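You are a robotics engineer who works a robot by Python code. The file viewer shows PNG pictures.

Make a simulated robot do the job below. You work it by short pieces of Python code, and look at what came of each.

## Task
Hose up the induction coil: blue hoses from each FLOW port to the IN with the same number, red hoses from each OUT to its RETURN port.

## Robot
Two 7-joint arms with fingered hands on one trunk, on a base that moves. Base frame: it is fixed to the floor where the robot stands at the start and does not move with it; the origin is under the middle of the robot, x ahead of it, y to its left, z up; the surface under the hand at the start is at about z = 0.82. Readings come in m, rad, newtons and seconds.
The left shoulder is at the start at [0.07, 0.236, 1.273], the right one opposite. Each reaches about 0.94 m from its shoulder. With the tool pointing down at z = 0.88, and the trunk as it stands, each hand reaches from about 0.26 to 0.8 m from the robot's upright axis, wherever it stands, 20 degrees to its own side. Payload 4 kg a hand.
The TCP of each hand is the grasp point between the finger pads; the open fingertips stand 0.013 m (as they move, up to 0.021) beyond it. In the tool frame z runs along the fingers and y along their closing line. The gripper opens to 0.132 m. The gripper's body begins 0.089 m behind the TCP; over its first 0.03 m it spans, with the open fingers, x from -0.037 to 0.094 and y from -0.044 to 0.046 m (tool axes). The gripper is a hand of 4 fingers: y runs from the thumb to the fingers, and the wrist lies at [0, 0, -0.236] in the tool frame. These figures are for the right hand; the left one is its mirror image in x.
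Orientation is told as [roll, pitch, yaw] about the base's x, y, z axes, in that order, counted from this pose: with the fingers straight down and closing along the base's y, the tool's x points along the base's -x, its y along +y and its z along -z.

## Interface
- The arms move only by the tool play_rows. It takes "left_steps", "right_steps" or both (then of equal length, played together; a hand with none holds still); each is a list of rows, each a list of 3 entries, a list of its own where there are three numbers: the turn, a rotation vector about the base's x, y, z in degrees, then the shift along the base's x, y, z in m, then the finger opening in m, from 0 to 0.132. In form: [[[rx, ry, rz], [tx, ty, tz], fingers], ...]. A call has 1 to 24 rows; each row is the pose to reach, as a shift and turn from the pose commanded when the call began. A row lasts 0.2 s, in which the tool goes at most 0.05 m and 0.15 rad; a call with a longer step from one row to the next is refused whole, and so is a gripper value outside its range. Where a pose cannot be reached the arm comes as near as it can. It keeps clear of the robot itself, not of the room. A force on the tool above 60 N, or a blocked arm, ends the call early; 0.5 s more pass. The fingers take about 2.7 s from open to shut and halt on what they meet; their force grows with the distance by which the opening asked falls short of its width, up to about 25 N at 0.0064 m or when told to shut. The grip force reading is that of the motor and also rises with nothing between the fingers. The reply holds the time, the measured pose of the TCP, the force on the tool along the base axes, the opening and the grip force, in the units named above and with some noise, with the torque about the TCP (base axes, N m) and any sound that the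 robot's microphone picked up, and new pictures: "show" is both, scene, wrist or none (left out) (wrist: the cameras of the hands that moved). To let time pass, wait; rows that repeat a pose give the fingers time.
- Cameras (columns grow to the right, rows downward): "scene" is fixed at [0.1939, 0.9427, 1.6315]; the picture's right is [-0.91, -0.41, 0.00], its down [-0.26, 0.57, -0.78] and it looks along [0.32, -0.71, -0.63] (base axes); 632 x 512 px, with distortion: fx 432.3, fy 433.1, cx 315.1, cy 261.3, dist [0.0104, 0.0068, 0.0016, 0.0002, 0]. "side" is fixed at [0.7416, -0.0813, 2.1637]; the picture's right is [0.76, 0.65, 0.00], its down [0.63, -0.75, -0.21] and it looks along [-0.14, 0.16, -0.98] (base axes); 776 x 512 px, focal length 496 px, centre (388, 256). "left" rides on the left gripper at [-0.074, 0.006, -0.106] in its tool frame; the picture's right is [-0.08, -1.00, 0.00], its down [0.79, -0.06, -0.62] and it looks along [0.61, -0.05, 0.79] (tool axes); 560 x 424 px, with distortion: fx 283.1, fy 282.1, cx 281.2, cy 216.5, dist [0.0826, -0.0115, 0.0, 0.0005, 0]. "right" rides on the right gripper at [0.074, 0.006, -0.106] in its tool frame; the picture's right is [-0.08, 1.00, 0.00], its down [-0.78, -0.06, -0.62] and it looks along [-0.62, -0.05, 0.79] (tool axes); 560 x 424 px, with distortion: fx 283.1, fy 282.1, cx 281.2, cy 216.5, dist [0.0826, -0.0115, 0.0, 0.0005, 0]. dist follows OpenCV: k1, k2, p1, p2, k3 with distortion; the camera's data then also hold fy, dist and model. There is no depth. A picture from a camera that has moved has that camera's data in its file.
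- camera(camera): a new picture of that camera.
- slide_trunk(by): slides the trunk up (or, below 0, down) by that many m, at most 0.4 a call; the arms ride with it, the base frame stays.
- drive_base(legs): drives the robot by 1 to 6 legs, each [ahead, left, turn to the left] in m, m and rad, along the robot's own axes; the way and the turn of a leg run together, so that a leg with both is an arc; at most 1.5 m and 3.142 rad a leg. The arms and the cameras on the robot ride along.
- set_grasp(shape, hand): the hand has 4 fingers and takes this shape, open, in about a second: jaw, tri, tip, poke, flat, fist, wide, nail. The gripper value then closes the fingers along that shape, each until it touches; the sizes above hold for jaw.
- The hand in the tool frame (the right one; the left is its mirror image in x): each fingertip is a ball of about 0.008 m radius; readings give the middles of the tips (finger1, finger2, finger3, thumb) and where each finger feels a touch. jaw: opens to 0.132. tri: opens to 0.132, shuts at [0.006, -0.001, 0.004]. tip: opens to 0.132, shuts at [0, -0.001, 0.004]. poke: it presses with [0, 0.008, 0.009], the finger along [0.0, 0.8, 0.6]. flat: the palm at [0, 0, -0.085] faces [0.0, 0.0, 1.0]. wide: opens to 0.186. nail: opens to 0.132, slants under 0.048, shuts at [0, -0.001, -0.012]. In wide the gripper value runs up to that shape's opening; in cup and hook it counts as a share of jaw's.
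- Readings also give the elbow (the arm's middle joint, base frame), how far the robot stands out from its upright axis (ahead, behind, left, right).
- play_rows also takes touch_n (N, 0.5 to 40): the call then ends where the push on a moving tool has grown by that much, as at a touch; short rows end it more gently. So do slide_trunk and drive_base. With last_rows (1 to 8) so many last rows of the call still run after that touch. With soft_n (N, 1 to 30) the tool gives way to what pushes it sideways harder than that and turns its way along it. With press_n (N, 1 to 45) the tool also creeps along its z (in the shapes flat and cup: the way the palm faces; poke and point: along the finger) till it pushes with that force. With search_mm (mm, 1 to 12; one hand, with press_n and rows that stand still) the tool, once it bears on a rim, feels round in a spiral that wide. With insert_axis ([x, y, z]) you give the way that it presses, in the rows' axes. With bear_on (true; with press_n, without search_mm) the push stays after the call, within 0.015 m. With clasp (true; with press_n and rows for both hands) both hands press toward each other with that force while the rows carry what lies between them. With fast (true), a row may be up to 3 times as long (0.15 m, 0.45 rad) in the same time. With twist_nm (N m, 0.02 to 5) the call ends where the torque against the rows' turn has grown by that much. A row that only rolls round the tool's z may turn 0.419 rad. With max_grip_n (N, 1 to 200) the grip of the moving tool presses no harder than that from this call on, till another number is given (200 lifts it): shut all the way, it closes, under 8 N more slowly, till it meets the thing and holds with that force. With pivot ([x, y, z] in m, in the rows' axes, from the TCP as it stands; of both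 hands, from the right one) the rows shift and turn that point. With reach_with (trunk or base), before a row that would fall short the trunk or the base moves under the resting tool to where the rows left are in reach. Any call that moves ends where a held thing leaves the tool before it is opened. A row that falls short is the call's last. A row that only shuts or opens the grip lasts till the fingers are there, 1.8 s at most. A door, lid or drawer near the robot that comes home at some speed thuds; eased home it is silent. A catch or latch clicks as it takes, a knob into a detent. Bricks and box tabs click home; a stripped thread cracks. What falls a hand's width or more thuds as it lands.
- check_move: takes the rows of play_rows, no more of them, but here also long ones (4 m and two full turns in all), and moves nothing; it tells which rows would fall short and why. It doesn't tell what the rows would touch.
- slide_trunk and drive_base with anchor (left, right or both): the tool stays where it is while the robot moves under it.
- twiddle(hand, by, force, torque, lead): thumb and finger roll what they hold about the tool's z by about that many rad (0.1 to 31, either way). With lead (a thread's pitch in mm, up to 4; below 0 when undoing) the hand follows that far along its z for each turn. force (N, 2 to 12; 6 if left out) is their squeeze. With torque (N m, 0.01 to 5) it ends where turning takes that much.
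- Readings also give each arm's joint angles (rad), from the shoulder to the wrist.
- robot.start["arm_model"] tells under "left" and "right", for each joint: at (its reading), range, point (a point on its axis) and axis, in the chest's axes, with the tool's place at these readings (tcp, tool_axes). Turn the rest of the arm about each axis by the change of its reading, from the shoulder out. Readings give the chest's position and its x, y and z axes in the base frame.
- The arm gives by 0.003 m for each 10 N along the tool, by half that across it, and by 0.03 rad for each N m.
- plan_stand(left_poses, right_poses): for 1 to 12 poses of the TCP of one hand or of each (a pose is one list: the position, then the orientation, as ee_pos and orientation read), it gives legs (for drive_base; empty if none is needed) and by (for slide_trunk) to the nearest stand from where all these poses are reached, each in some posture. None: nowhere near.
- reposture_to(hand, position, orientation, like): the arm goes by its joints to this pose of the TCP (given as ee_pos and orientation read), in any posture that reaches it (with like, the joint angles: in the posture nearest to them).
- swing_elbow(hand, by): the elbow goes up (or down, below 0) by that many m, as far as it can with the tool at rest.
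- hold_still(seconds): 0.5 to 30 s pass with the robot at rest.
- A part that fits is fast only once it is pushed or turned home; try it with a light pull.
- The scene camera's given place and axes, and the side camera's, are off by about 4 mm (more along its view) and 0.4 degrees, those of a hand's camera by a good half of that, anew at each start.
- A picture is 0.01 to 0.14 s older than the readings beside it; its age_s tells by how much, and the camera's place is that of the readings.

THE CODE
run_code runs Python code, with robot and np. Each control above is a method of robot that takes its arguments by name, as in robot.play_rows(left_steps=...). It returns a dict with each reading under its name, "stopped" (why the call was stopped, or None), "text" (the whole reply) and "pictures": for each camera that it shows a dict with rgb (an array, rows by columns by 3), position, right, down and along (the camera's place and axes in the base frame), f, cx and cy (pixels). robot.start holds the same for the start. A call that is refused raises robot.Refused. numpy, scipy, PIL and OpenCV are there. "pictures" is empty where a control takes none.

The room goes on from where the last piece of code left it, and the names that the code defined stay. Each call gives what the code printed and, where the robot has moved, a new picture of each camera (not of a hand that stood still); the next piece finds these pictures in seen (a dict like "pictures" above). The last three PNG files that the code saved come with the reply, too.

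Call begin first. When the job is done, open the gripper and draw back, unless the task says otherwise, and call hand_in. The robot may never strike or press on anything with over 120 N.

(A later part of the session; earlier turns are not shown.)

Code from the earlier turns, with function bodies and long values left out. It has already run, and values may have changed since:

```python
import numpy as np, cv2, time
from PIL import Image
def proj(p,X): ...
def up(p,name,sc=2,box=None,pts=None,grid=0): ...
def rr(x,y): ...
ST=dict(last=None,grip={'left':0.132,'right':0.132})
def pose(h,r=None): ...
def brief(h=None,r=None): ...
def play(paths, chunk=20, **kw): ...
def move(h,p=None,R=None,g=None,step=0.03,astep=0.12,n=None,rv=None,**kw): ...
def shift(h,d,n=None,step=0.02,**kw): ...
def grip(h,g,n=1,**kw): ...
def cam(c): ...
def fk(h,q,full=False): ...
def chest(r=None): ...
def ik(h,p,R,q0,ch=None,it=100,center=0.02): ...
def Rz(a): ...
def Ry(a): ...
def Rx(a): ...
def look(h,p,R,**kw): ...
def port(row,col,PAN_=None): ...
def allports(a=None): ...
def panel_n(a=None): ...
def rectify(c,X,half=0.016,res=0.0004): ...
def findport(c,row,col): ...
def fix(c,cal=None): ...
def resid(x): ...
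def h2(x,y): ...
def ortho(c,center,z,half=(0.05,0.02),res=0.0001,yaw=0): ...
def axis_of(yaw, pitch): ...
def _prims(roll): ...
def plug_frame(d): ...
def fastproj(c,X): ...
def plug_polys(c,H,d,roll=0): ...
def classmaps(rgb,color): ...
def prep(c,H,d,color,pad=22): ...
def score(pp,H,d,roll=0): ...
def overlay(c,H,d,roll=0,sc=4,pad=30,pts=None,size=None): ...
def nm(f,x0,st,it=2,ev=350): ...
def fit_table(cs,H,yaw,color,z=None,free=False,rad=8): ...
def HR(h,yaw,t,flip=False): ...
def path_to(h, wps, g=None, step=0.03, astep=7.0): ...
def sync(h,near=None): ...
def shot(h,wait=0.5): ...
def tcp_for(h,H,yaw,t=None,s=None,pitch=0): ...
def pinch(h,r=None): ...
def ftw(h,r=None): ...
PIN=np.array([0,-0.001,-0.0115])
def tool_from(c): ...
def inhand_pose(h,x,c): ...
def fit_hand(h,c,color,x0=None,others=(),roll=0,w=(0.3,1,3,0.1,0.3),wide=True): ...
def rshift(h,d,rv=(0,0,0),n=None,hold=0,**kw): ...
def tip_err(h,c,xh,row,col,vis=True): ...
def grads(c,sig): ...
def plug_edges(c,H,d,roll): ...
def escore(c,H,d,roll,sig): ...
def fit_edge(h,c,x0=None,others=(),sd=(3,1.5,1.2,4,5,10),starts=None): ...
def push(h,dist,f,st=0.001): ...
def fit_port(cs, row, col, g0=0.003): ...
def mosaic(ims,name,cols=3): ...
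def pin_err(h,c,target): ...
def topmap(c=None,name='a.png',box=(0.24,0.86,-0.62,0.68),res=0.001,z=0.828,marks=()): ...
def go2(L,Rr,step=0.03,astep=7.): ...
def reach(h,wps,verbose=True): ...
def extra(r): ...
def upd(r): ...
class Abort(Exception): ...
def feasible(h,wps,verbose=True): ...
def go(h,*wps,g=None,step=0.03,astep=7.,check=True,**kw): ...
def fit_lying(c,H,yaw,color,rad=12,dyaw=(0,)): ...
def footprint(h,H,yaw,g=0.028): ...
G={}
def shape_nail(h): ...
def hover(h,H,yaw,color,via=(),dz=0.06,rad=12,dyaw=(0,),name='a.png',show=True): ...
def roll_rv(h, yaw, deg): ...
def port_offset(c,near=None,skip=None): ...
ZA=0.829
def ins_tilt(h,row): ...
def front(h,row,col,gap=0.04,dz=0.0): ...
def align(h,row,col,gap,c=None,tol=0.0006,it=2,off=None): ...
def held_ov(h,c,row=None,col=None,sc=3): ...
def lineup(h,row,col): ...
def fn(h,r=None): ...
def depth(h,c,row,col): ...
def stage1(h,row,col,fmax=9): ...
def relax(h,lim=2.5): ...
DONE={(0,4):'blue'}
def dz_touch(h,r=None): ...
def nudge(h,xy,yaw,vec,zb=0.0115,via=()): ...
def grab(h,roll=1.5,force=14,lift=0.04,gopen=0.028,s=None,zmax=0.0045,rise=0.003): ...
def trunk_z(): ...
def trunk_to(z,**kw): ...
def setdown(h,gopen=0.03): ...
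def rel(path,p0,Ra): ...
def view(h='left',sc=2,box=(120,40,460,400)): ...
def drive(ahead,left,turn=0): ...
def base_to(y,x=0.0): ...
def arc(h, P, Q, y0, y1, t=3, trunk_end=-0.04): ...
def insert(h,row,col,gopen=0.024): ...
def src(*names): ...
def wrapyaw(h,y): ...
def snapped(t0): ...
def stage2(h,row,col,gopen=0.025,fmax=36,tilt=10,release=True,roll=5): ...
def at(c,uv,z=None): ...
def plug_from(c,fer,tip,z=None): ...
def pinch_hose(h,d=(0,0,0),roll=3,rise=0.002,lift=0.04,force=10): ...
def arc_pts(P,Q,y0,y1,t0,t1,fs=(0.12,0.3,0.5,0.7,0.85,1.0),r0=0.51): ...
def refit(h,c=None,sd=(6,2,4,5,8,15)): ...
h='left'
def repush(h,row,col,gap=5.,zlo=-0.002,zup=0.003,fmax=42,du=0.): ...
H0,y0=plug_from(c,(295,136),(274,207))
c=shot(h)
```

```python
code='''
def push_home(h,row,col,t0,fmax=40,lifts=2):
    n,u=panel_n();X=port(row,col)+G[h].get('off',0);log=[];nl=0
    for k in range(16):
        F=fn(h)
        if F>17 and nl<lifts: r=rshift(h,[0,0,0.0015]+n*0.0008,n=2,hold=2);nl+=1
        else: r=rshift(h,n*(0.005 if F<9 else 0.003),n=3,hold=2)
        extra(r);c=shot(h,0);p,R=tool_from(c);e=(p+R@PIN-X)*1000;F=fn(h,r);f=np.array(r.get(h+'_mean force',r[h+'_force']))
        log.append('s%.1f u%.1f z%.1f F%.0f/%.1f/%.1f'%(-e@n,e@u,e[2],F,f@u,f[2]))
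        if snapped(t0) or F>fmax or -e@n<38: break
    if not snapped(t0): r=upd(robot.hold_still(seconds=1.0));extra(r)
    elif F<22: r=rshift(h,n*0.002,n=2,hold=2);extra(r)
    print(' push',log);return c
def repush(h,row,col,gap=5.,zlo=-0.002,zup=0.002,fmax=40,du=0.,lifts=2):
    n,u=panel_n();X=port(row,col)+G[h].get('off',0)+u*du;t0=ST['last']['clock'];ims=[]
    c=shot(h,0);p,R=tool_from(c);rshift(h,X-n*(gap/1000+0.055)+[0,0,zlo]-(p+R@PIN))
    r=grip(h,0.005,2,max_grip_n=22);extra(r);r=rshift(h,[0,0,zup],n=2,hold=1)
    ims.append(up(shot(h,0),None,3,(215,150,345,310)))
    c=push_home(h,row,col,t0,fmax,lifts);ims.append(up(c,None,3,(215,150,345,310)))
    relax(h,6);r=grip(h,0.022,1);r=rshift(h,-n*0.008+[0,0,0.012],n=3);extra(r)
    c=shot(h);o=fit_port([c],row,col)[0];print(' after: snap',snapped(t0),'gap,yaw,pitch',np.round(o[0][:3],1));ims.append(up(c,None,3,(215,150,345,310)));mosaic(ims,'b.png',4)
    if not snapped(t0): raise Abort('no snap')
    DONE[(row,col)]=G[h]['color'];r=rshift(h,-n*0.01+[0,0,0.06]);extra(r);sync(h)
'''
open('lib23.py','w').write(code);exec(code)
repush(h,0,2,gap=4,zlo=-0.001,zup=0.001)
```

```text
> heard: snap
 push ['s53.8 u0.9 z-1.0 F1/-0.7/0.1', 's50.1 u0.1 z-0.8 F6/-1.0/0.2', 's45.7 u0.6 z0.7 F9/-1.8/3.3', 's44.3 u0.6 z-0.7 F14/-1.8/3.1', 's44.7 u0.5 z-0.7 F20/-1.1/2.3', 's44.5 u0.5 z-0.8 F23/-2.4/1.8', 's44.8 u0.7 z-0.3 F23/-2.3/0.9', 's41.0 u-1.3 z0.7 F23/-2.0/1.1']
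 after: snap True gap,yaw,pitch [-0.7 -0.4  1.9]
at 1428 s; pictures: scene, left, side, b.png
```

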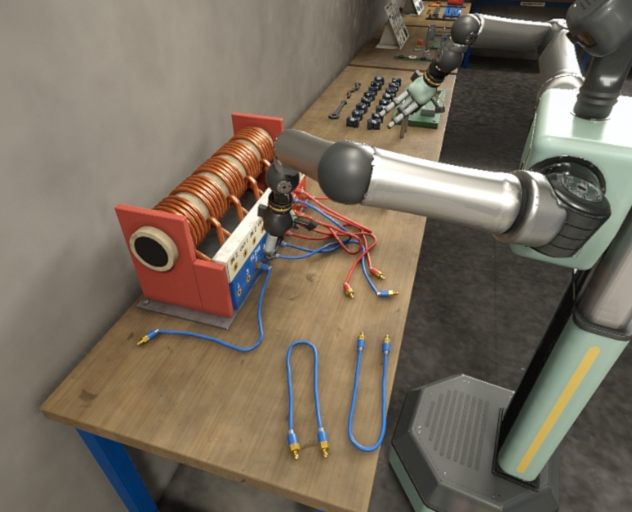

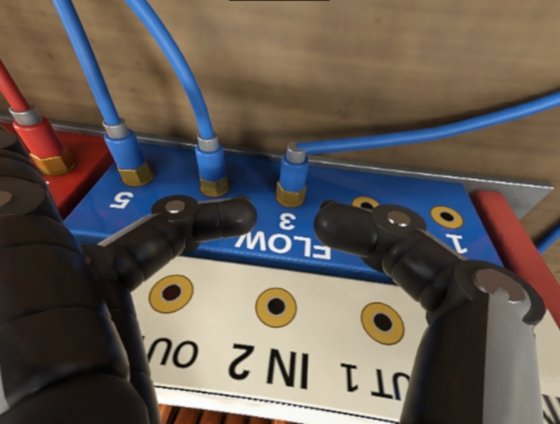

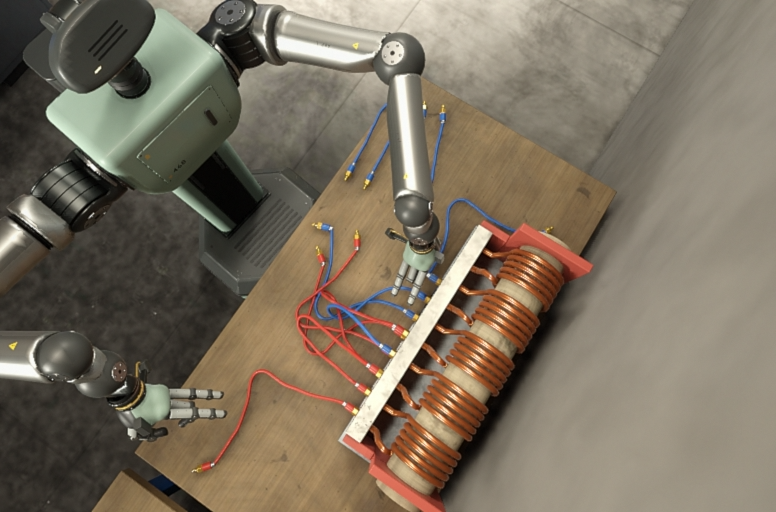

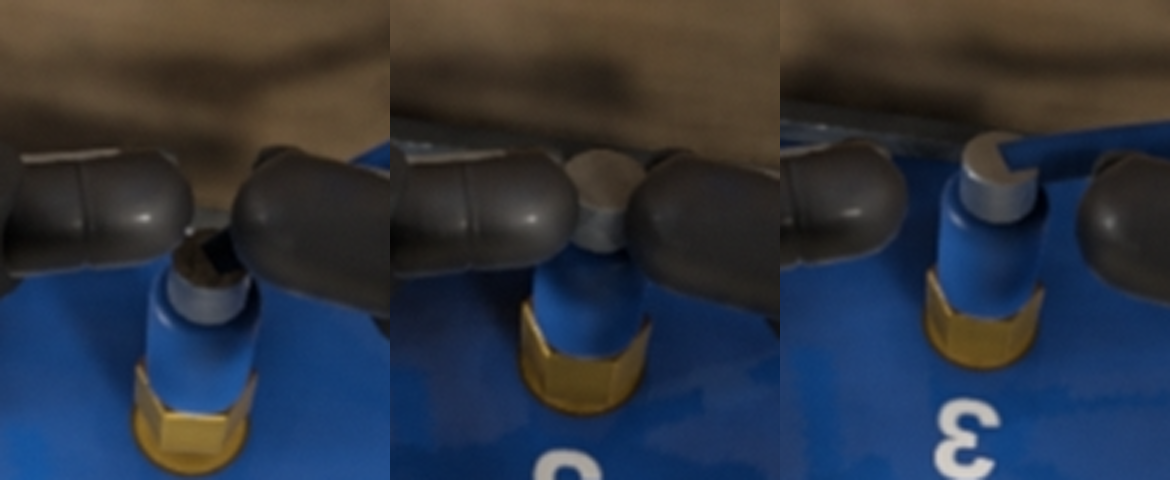

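```python
s=open('lib18.py').read()
i=s.index("    for k in range(11):");j=s.index("    ims.append(up(c,None,3,(215,150,345,310)))")
s=s[:i]+"    c=push_home(h,row,col,t0,fmax,2)\n"+s[j:]
s=s.replace("fmax=30","fmax=36")
open('lib18.py','w').write(s);exec(s)
go(h,([0.62,0.18,1.0],7,10),([0.58,0.45,1.03],15,10))
c=shot(h);topmap(c,'a.png',box=(0.5,0.92,0.2,0.7),res=0.0005);
```

```text
at 1432 s; pictures: scene, left, side, a.png
```

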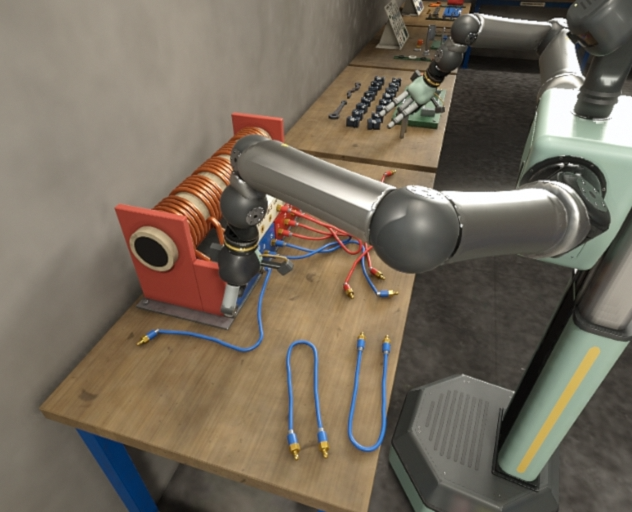

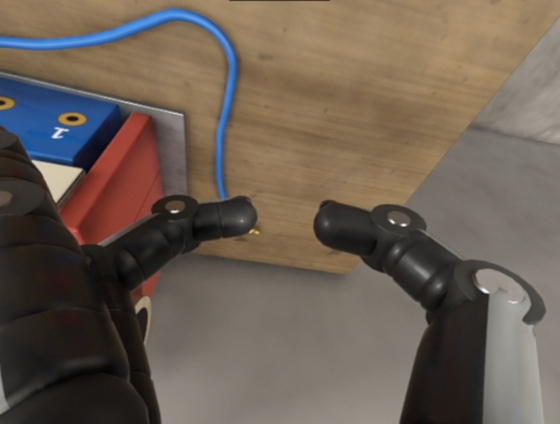

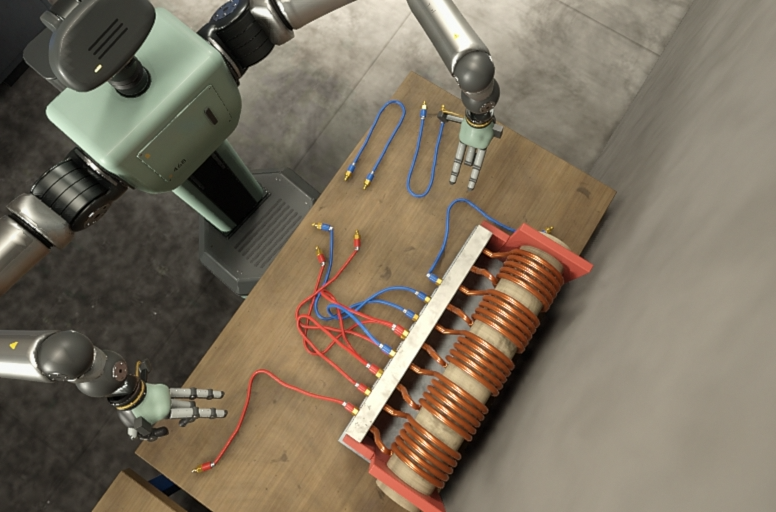

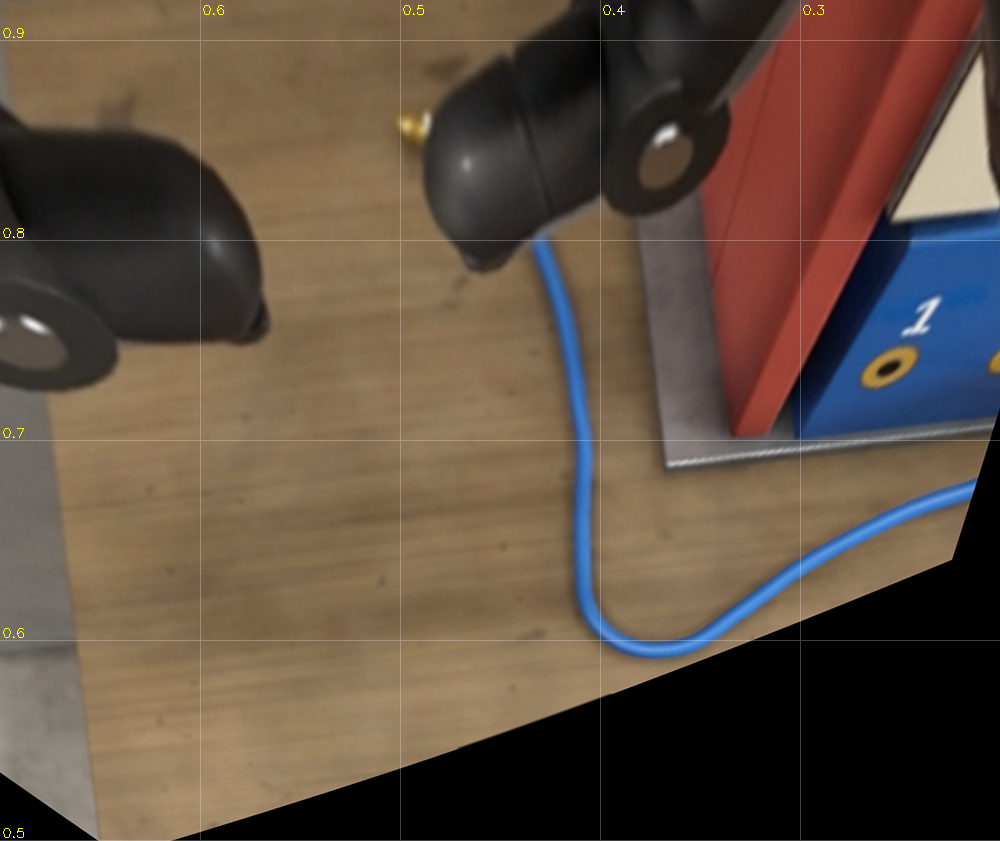

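```python
P=np.array([0.660,0.408,ZA]);yw=-178;p=P-HR(h,yw,0)@PIN
go(h,([0.58,0.43,1.03],-90,3),([0.62,0.42,1.03],yw,0),([p[0],p[1],1.0],yw,0),(p+[0,0,0.06],yw,0),g=0.028)
c=shot(h);R=HR(h,yw,0)
pts=np.array([p+R@np.array(q) for q in [[0,0,-.012],[0,.022,-.012],[0,.05,-.012],[0,-.023,-.012],[0,-.052,-.012],[.023,.102,-.012],[-.023,.102,-.012]]])
up(c,'a.png',2,pts=proj(c,pts));brief(h)
```

```text
left p [0.6593, 0.4077, 0.8776] o [-0.3  0.1  1.9] F [-0.2, -0.2, -0.3] T [0.04, -0.02, -0.03] w 0.026 gf 0.0 q [ 1.76  0.56 -2.35  0.95 -1.08  0.52 -2.64]
at 1441 s; pictures: scene, left, side, a.png
```

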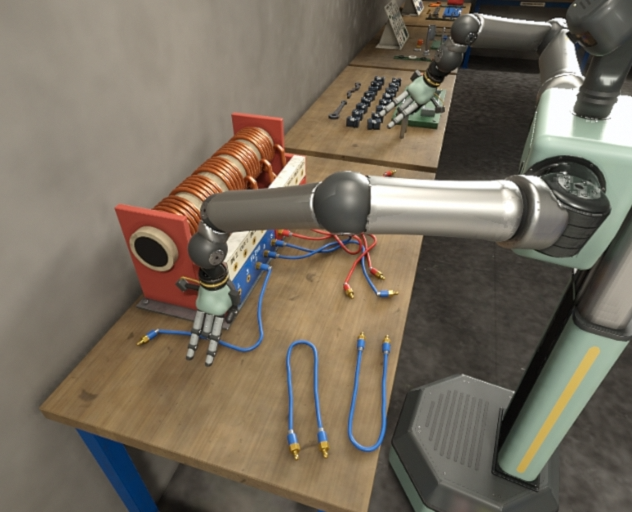

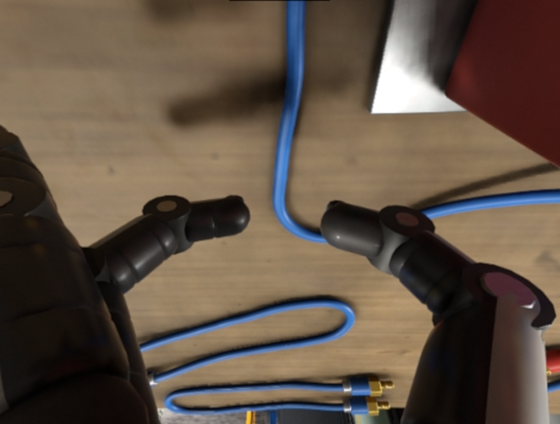

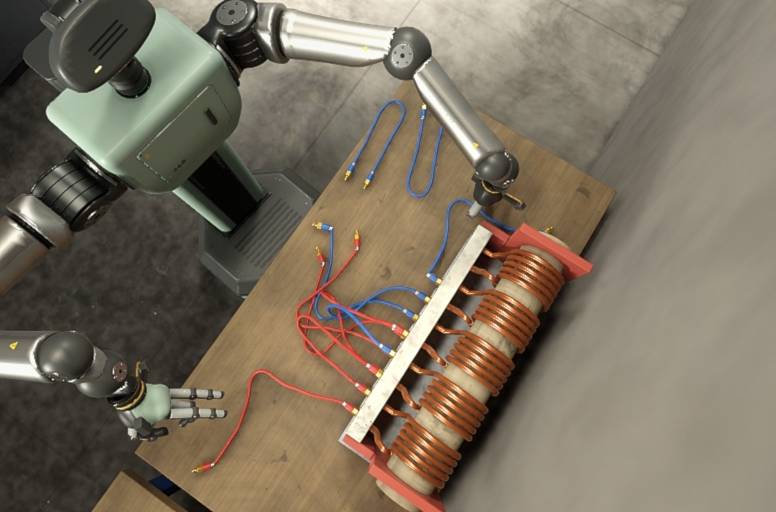

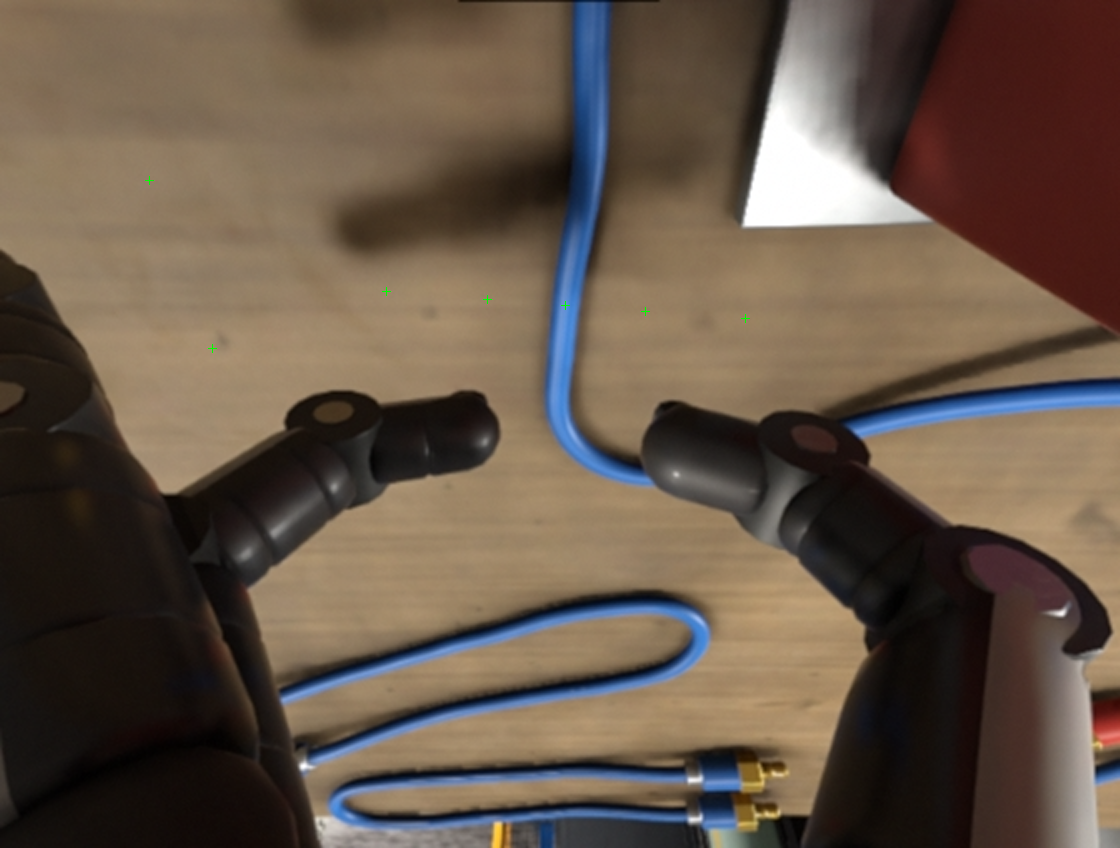

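```python
pinch_hose(h,(0,0,0),roll=1.5,rise=0.0008,lift=0.03);sync(h)
z=pose(h)[0][2];C=np.array([0.67,0.165]);w=[]
for a in (100,110,120,131):
    q=C+0.245*np.array([np.cos(np.radians(a)),np.sin(np.radians(a))]);w.append(([q[0],q[1],z],-178+(a-92),0))
go(h,*w,step=0.01,astep=3);brief(h)
topmap(None,'a.png',box=(0.24,0.9,0.0,0.72),res=0.0007);
```

```text
down -0.8 [0.7, 1.4, 0.8] [None, None, None, [-0.0005, -0.0244, -0.0029]]
 shut 0.0 [[-0.0233, 0.0924, 0.0023], None, [0.023, 0.0915, 0.0022], None]
 lifted 0.0 [0.4, -0.3, -0.5] None
left p [0.509, 0.3496, 0.8492] o [-0.2 -0.2 41.3] F [0.0, 0.6, 0.2] T [0.0, -0.02, 0.0] w 0.0 gf 10.1 q [ 1.7   0.96 -2.05  1.74 -1.19  0.01 -1.65]
at 1454 s; pictures: scene, left, side, a.png
```

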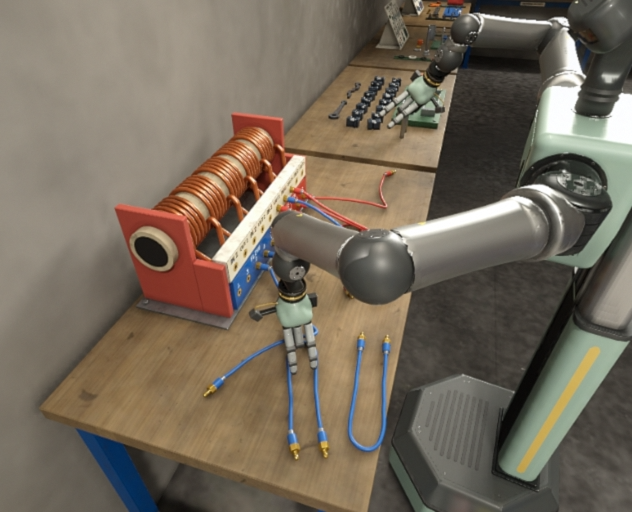

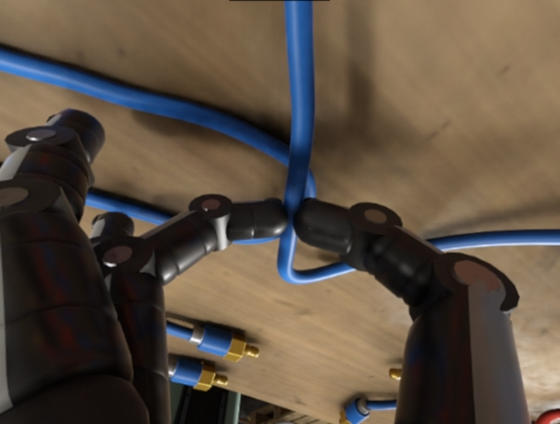

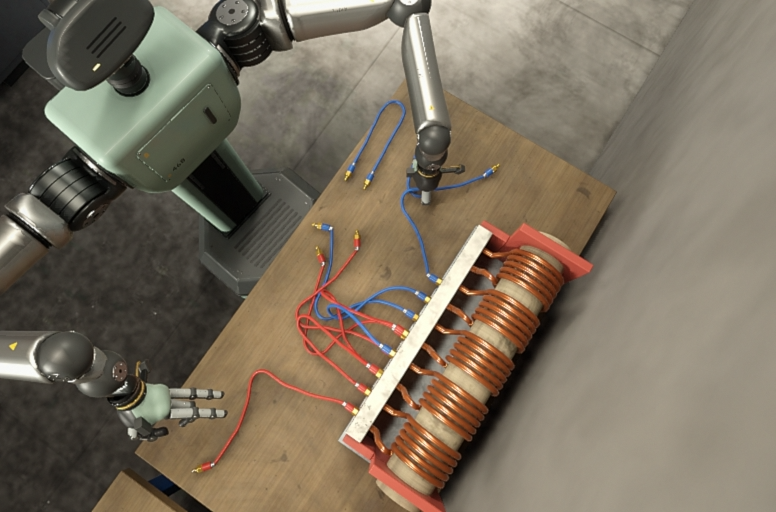

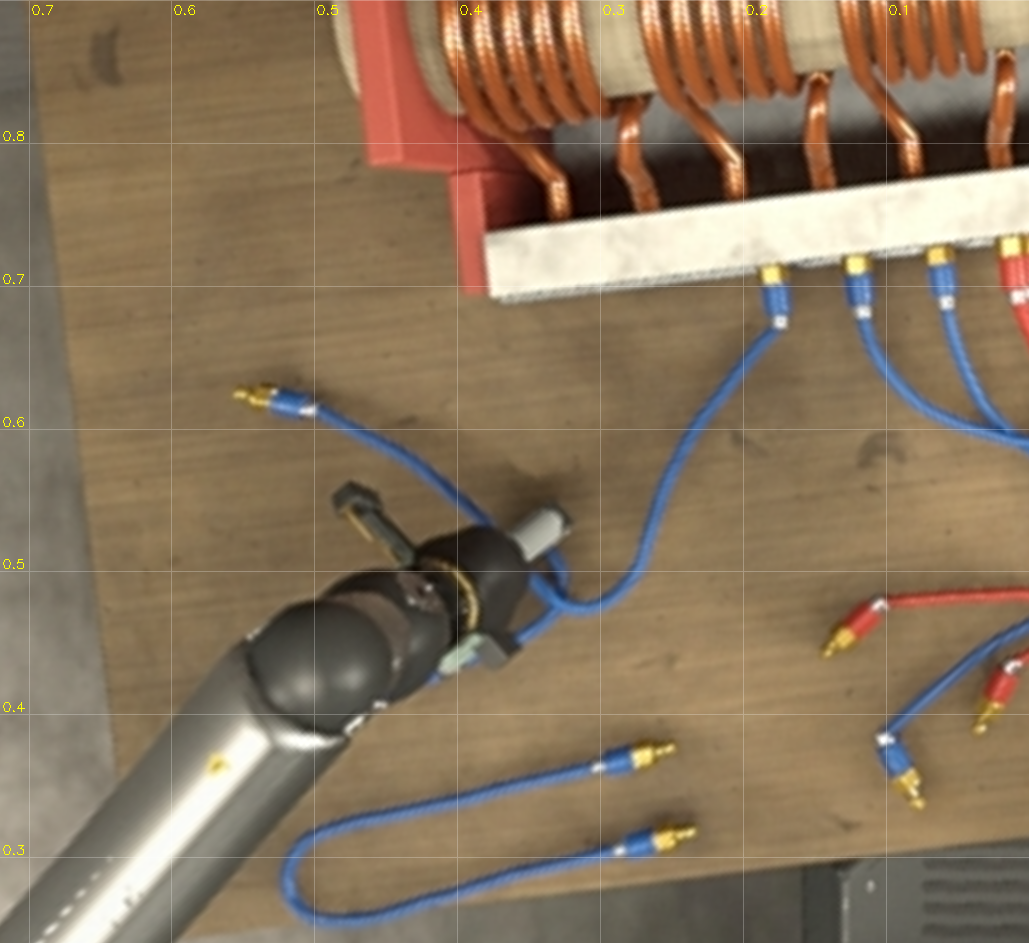

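```python
rshift(h,[0,0,-0.01]);grip(h,0.028,1);rshift(h,[0,0,0.08],n=5)
go(h,([0.52,0.40,0.99],-60,3),([0.55,0.45,0.99],20,3))
f=hover(h,(0.622,0.536),78,'blue',dyaw=(-12,0,12));brief(h)
```

```text
hover [0.6348 0.53   0.8291] yaw 76.1 pitch 2.0 roll 21.8 v 1449 e 87
left p [0.6161, 0.5063, 0.8757] o [  -0.1    3.2 -101.9] F [0.2, -0.6, -0.1] T [-0.02, 0.0, 0.01] w 0.0276 gf 0.0 q [ 1.73  0.79 -2.16  0.99 -1.22  0.29  1.59]
at 1467 s; pictures: scene, left, side, a.png
```

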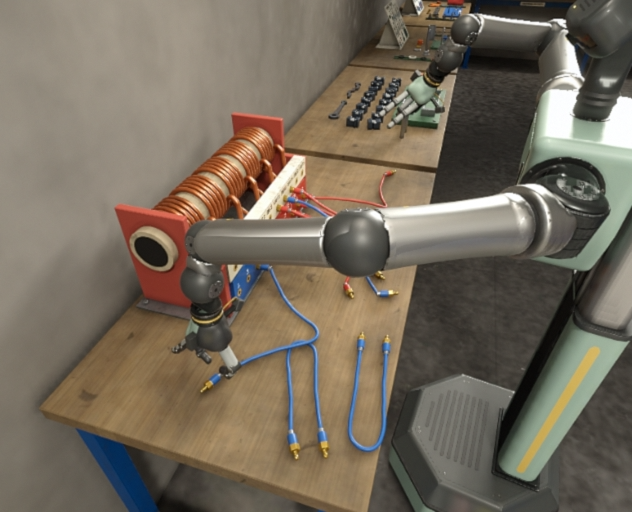

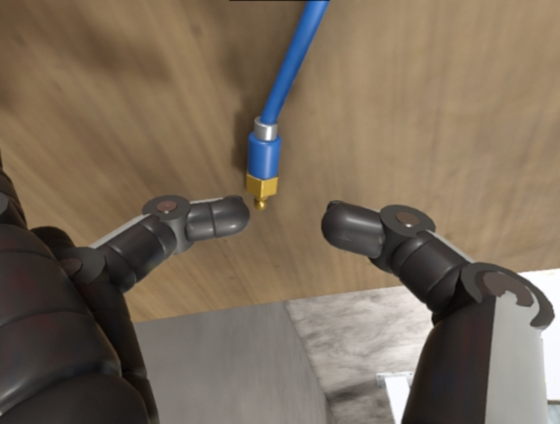

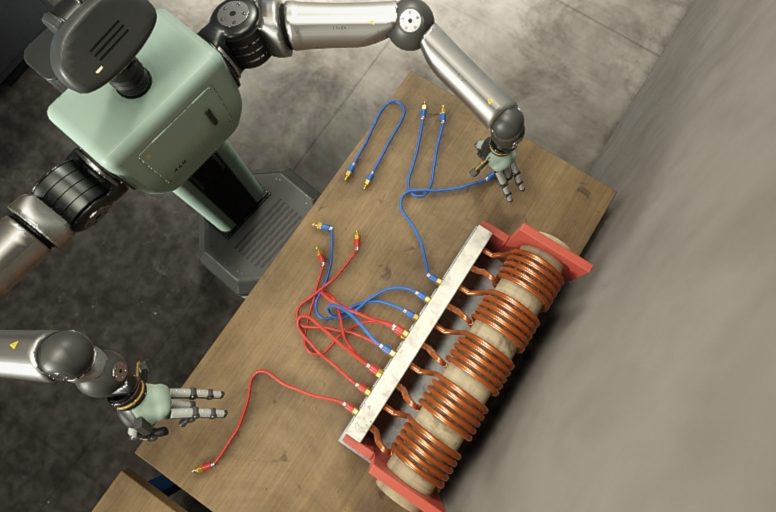

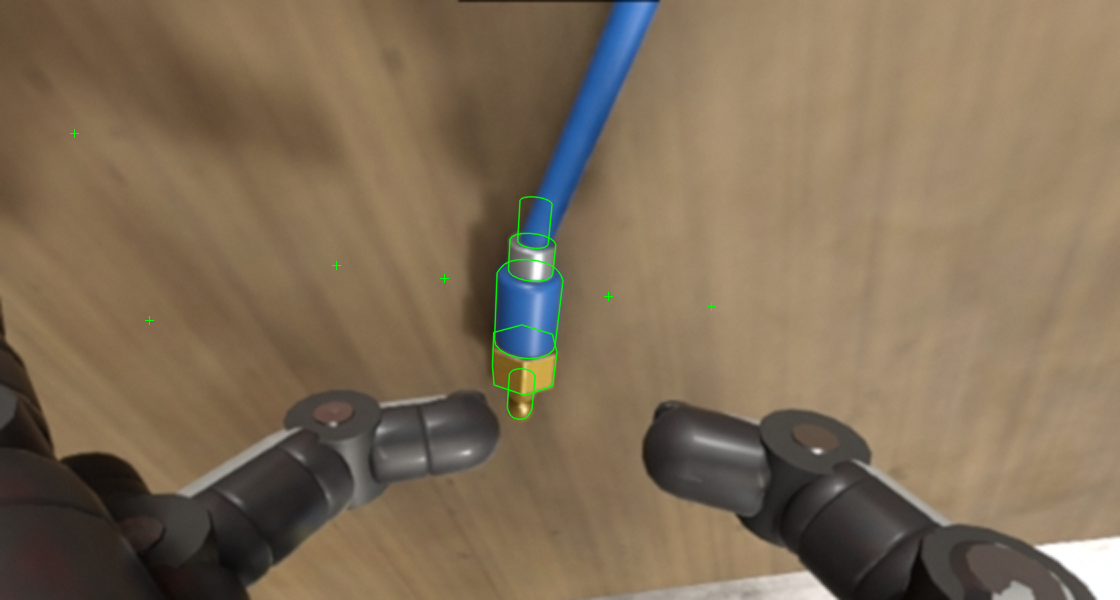

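```python
grab(h);brief(h)
go(h,([0.58,0.44,0.98],65,5),([0.54,0.30,1.08],30,12),step=0.02,astep=5)
base_to(-0.08,0.02)
go(h,([0.55,0.08,1.08],7,10),step=0.02,astep=5);refit(h)
go(h,front(h,1,4,0.03,0.025),step=0.015);c=shot(h);Image.fromarray(refit(h,c)).save('a.png');brief(h)
```

```text
down: ball height 0.0 mm [0.3, 0.0, 1.4] [None, [-0.0048, 0.0168, -0.003], None, [-0.0008, -0.0244, -0.0034]]
 open: xh [29.8  0.8 -3.9  0.1 -0.6 23.2] e 111 True
 shut 0.0135 [-0.3, -0.2, 0.1] ([0.0007, 0.0083, -0.0113], [-0.0004, -0.01, -0.0118])
 xh [30.6  0.6 -4.3 -0.1 -2.4 22.1] e 84 dz None w 0.0116
left p [0.6283, 0.5023, 0.8622] o [   1.7    3.2 -104. ] F [0.2, 0.1, -1.4] T [0.01, 0.0, 0.02] w 0.0116 gf 13.7 q [ 1.68  0.78 -2.12  0.96 -1.18  0.28  1.55]
base [0.0164, -0.0765, -0.008]
 xh [30.9  0.6 -4.6  0.1 -2.2 26.1] e 131 dz None w 0.0116
 xh [30.7  0.8 -4.1 -0.1 -3.1 36.4] e 96 dz None w 0.0116
left p [0.6511, 0.0462, 0.9709] o [   0.1    4.7 -173.3] F [-0.9, 0.1, -0.1] T [0.0, -0.03, 0.02] w 0.0116 gf 14.2 q [ 1.99  0.27 -2.19  1.4  -1.1   0.4   1.24]
at 1490 s; pictures: scene, right, left, side, b.png, a.png
```

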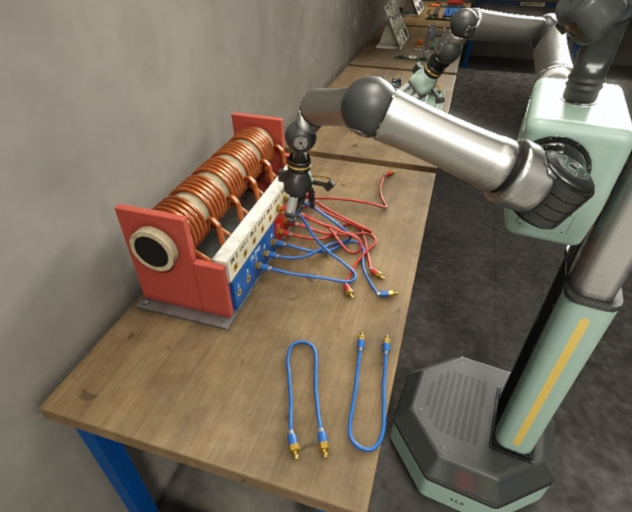

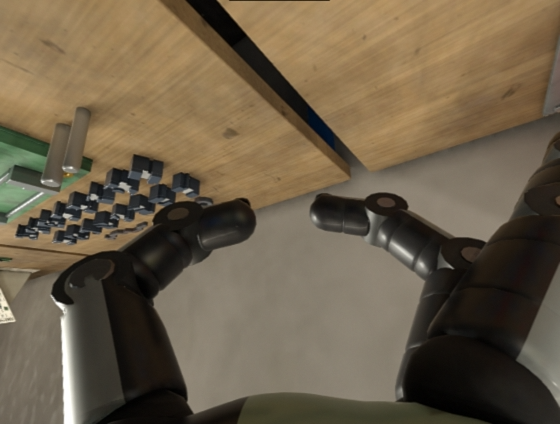

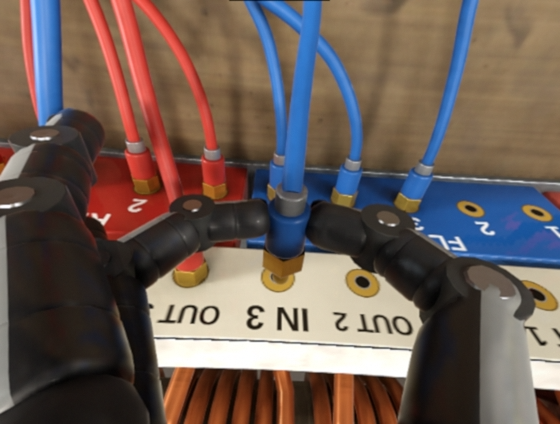

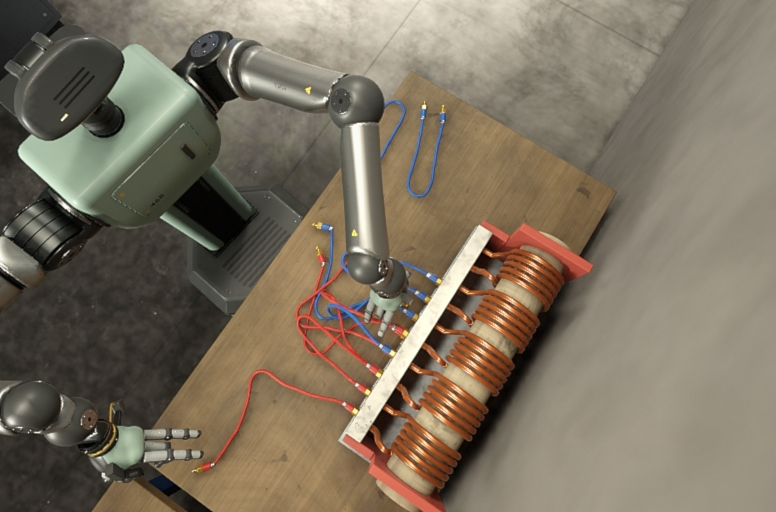

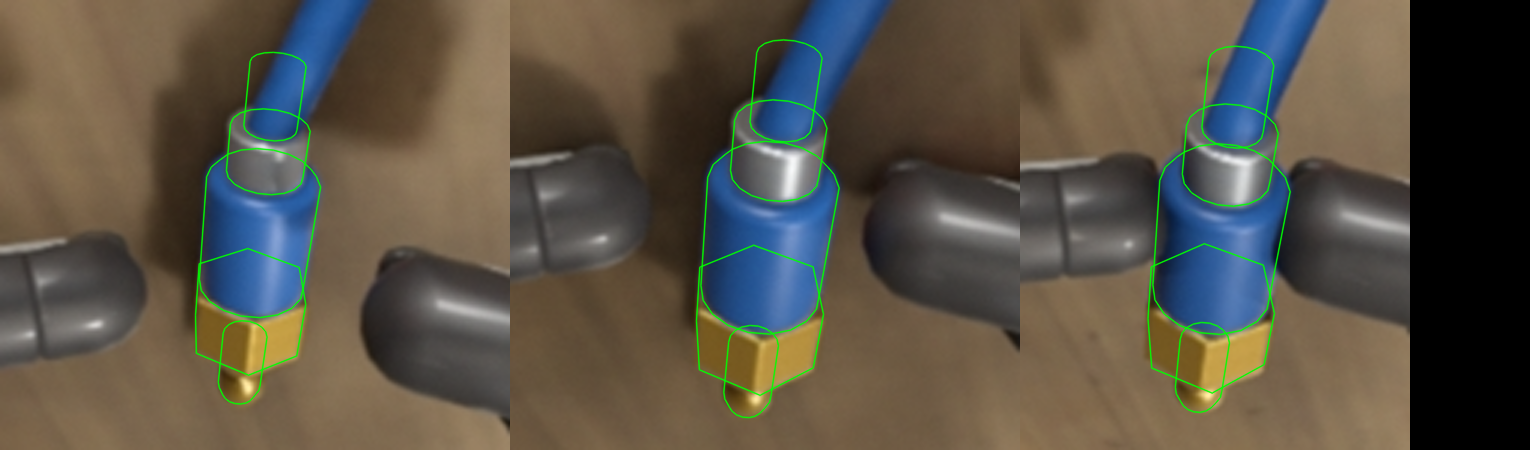

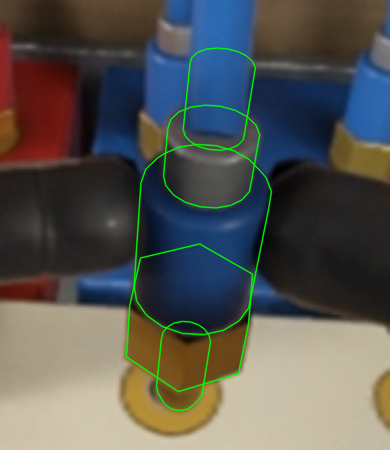

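```python
insert(h,1,4);brief(h)
go(h,([0.62,0.10,1.05],7,10),([0.50,0.30,1.05],7,10))
topmap(None,'a.png',box=(0.24,0.86,-0.68,0.68),res=0.0009);
```

```text
xh [30.7  0.8 -4.2  0.  -3.1 37.3] e 96 dz None w 0.0116
 aligned 0.016 [-0.1 -0.7  0.3] ang 0.2 off [ 0.1 -1.1  0.3] 2
 xh [30.5  0.9 -4.2 -0.2 -3.4 34.7] e 95 dz None w 0.0116
 aligned 0.004 [-0.   0.1 -0.8] ang 0.4 off [-0.   0.2  1.1] 2
 stage1 [(4.2, -0.0), (6.8, 0.9), (8.7, 2.4), (9.2, 4.8), (10.4, 7.0), (13.7, 4.6)] [13.7  0.7 -2.8] [-4.3, 0.2, -0.6]
 released: gap,yaw,pitch [ 7.4 -0.1  0.2]
  > heard: snap
 push ['s56.0 u-0.6 z0.6 F0/-0.1/0.2', 's55.3 u-0.5 z0.4 F6/-0.5/-0.5', 's52.1 u-1.4 z0.5 F15/-1.9/-0.2', 's44.7 u1.0 z1.9 F5/-1.2/1.6', 's43.3 u-1.0 z1.8 F15/-1.6/2.1', 's42.9 u-1.4 z1.4 F22/-2.0/2.4', 's43.0 u-0.3 z1.6 F23/-2.8/2.0', 's39.8 u-0.9 z3.0 F17/-2.1/0.2']
 after: snap True gap,yaw,pitch [ 0.5 -1.  -0.5]
left p [0.6707, 0.0491, 1.0215] o [   4.9    9.7 -172.7] F [0.3, -0.8, 0.3] T [-0.07, -0.01, -0.01] w 0.0222 gf 0.2 q [ 2.02  0.38 -2.06  1.43 -1.16  0.33  1.19]
at 1527 s; pictures: scene, left, side, b.png, a.png
```

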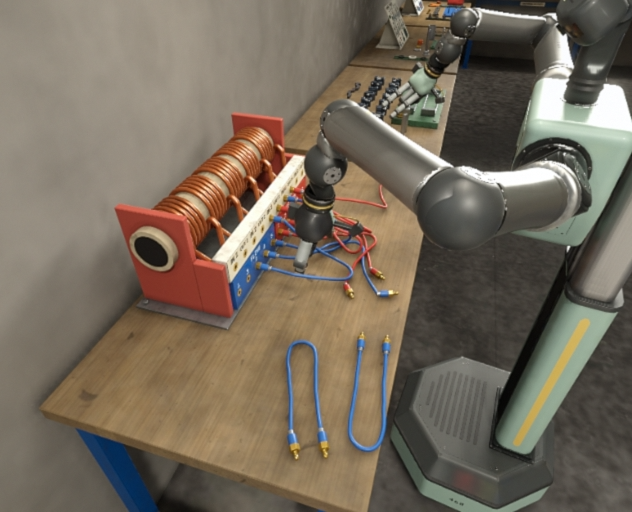

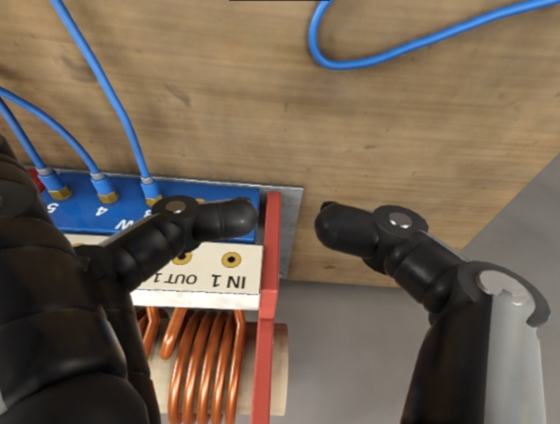

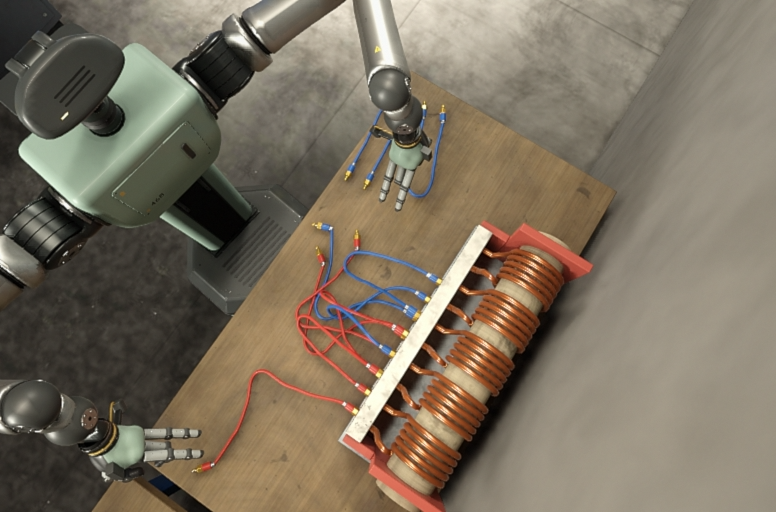

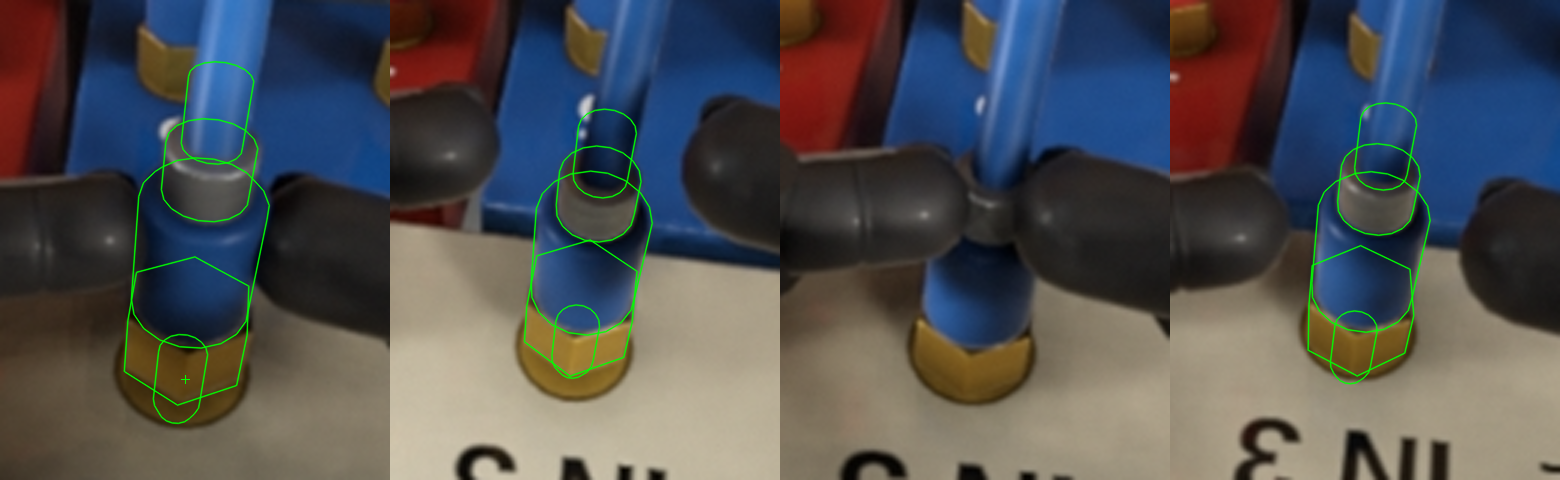

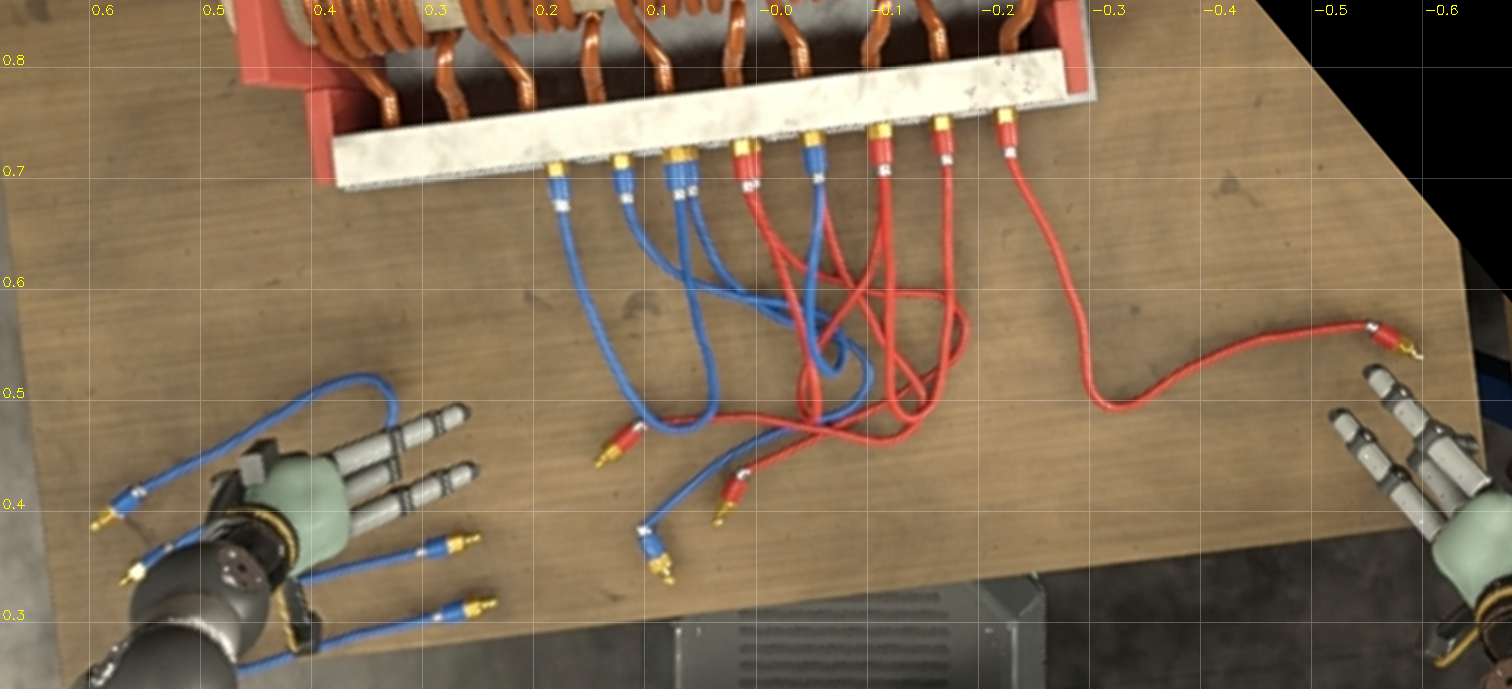

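```python
go(h,([0.45,0.16,1.0],-30,3),([0.44,0.09,0.97],-75,0))
c=shot(h);topmap(c,'a.png',box=(0.32,0.62,-0.2,0.25),res=0.0004);up(cam('scene'),'b.png',6,(250,190,420,320))
for yw in (133,-227):
    p=tcp_for(h,np.array([0.452,0.13,ZA]),yw)
    print(yw,feasible(h,[([p[0],p[1],0.97],yw,3),(p,yw,3)]))
```

```text
SHORT left ['row 12, 13, 14, 15, 16, 17 (row 12: joint 5, 7 at its end (1 is at the shoulder); short by 0.001 m and 0.157 rad; another posture of the arm reaches the last pose; with reach_with the robot looks for a place from which the rows are in reach)']
133 False
-227 True
at 1530 s; pictures: scene, left, side, a.png, b.png
```

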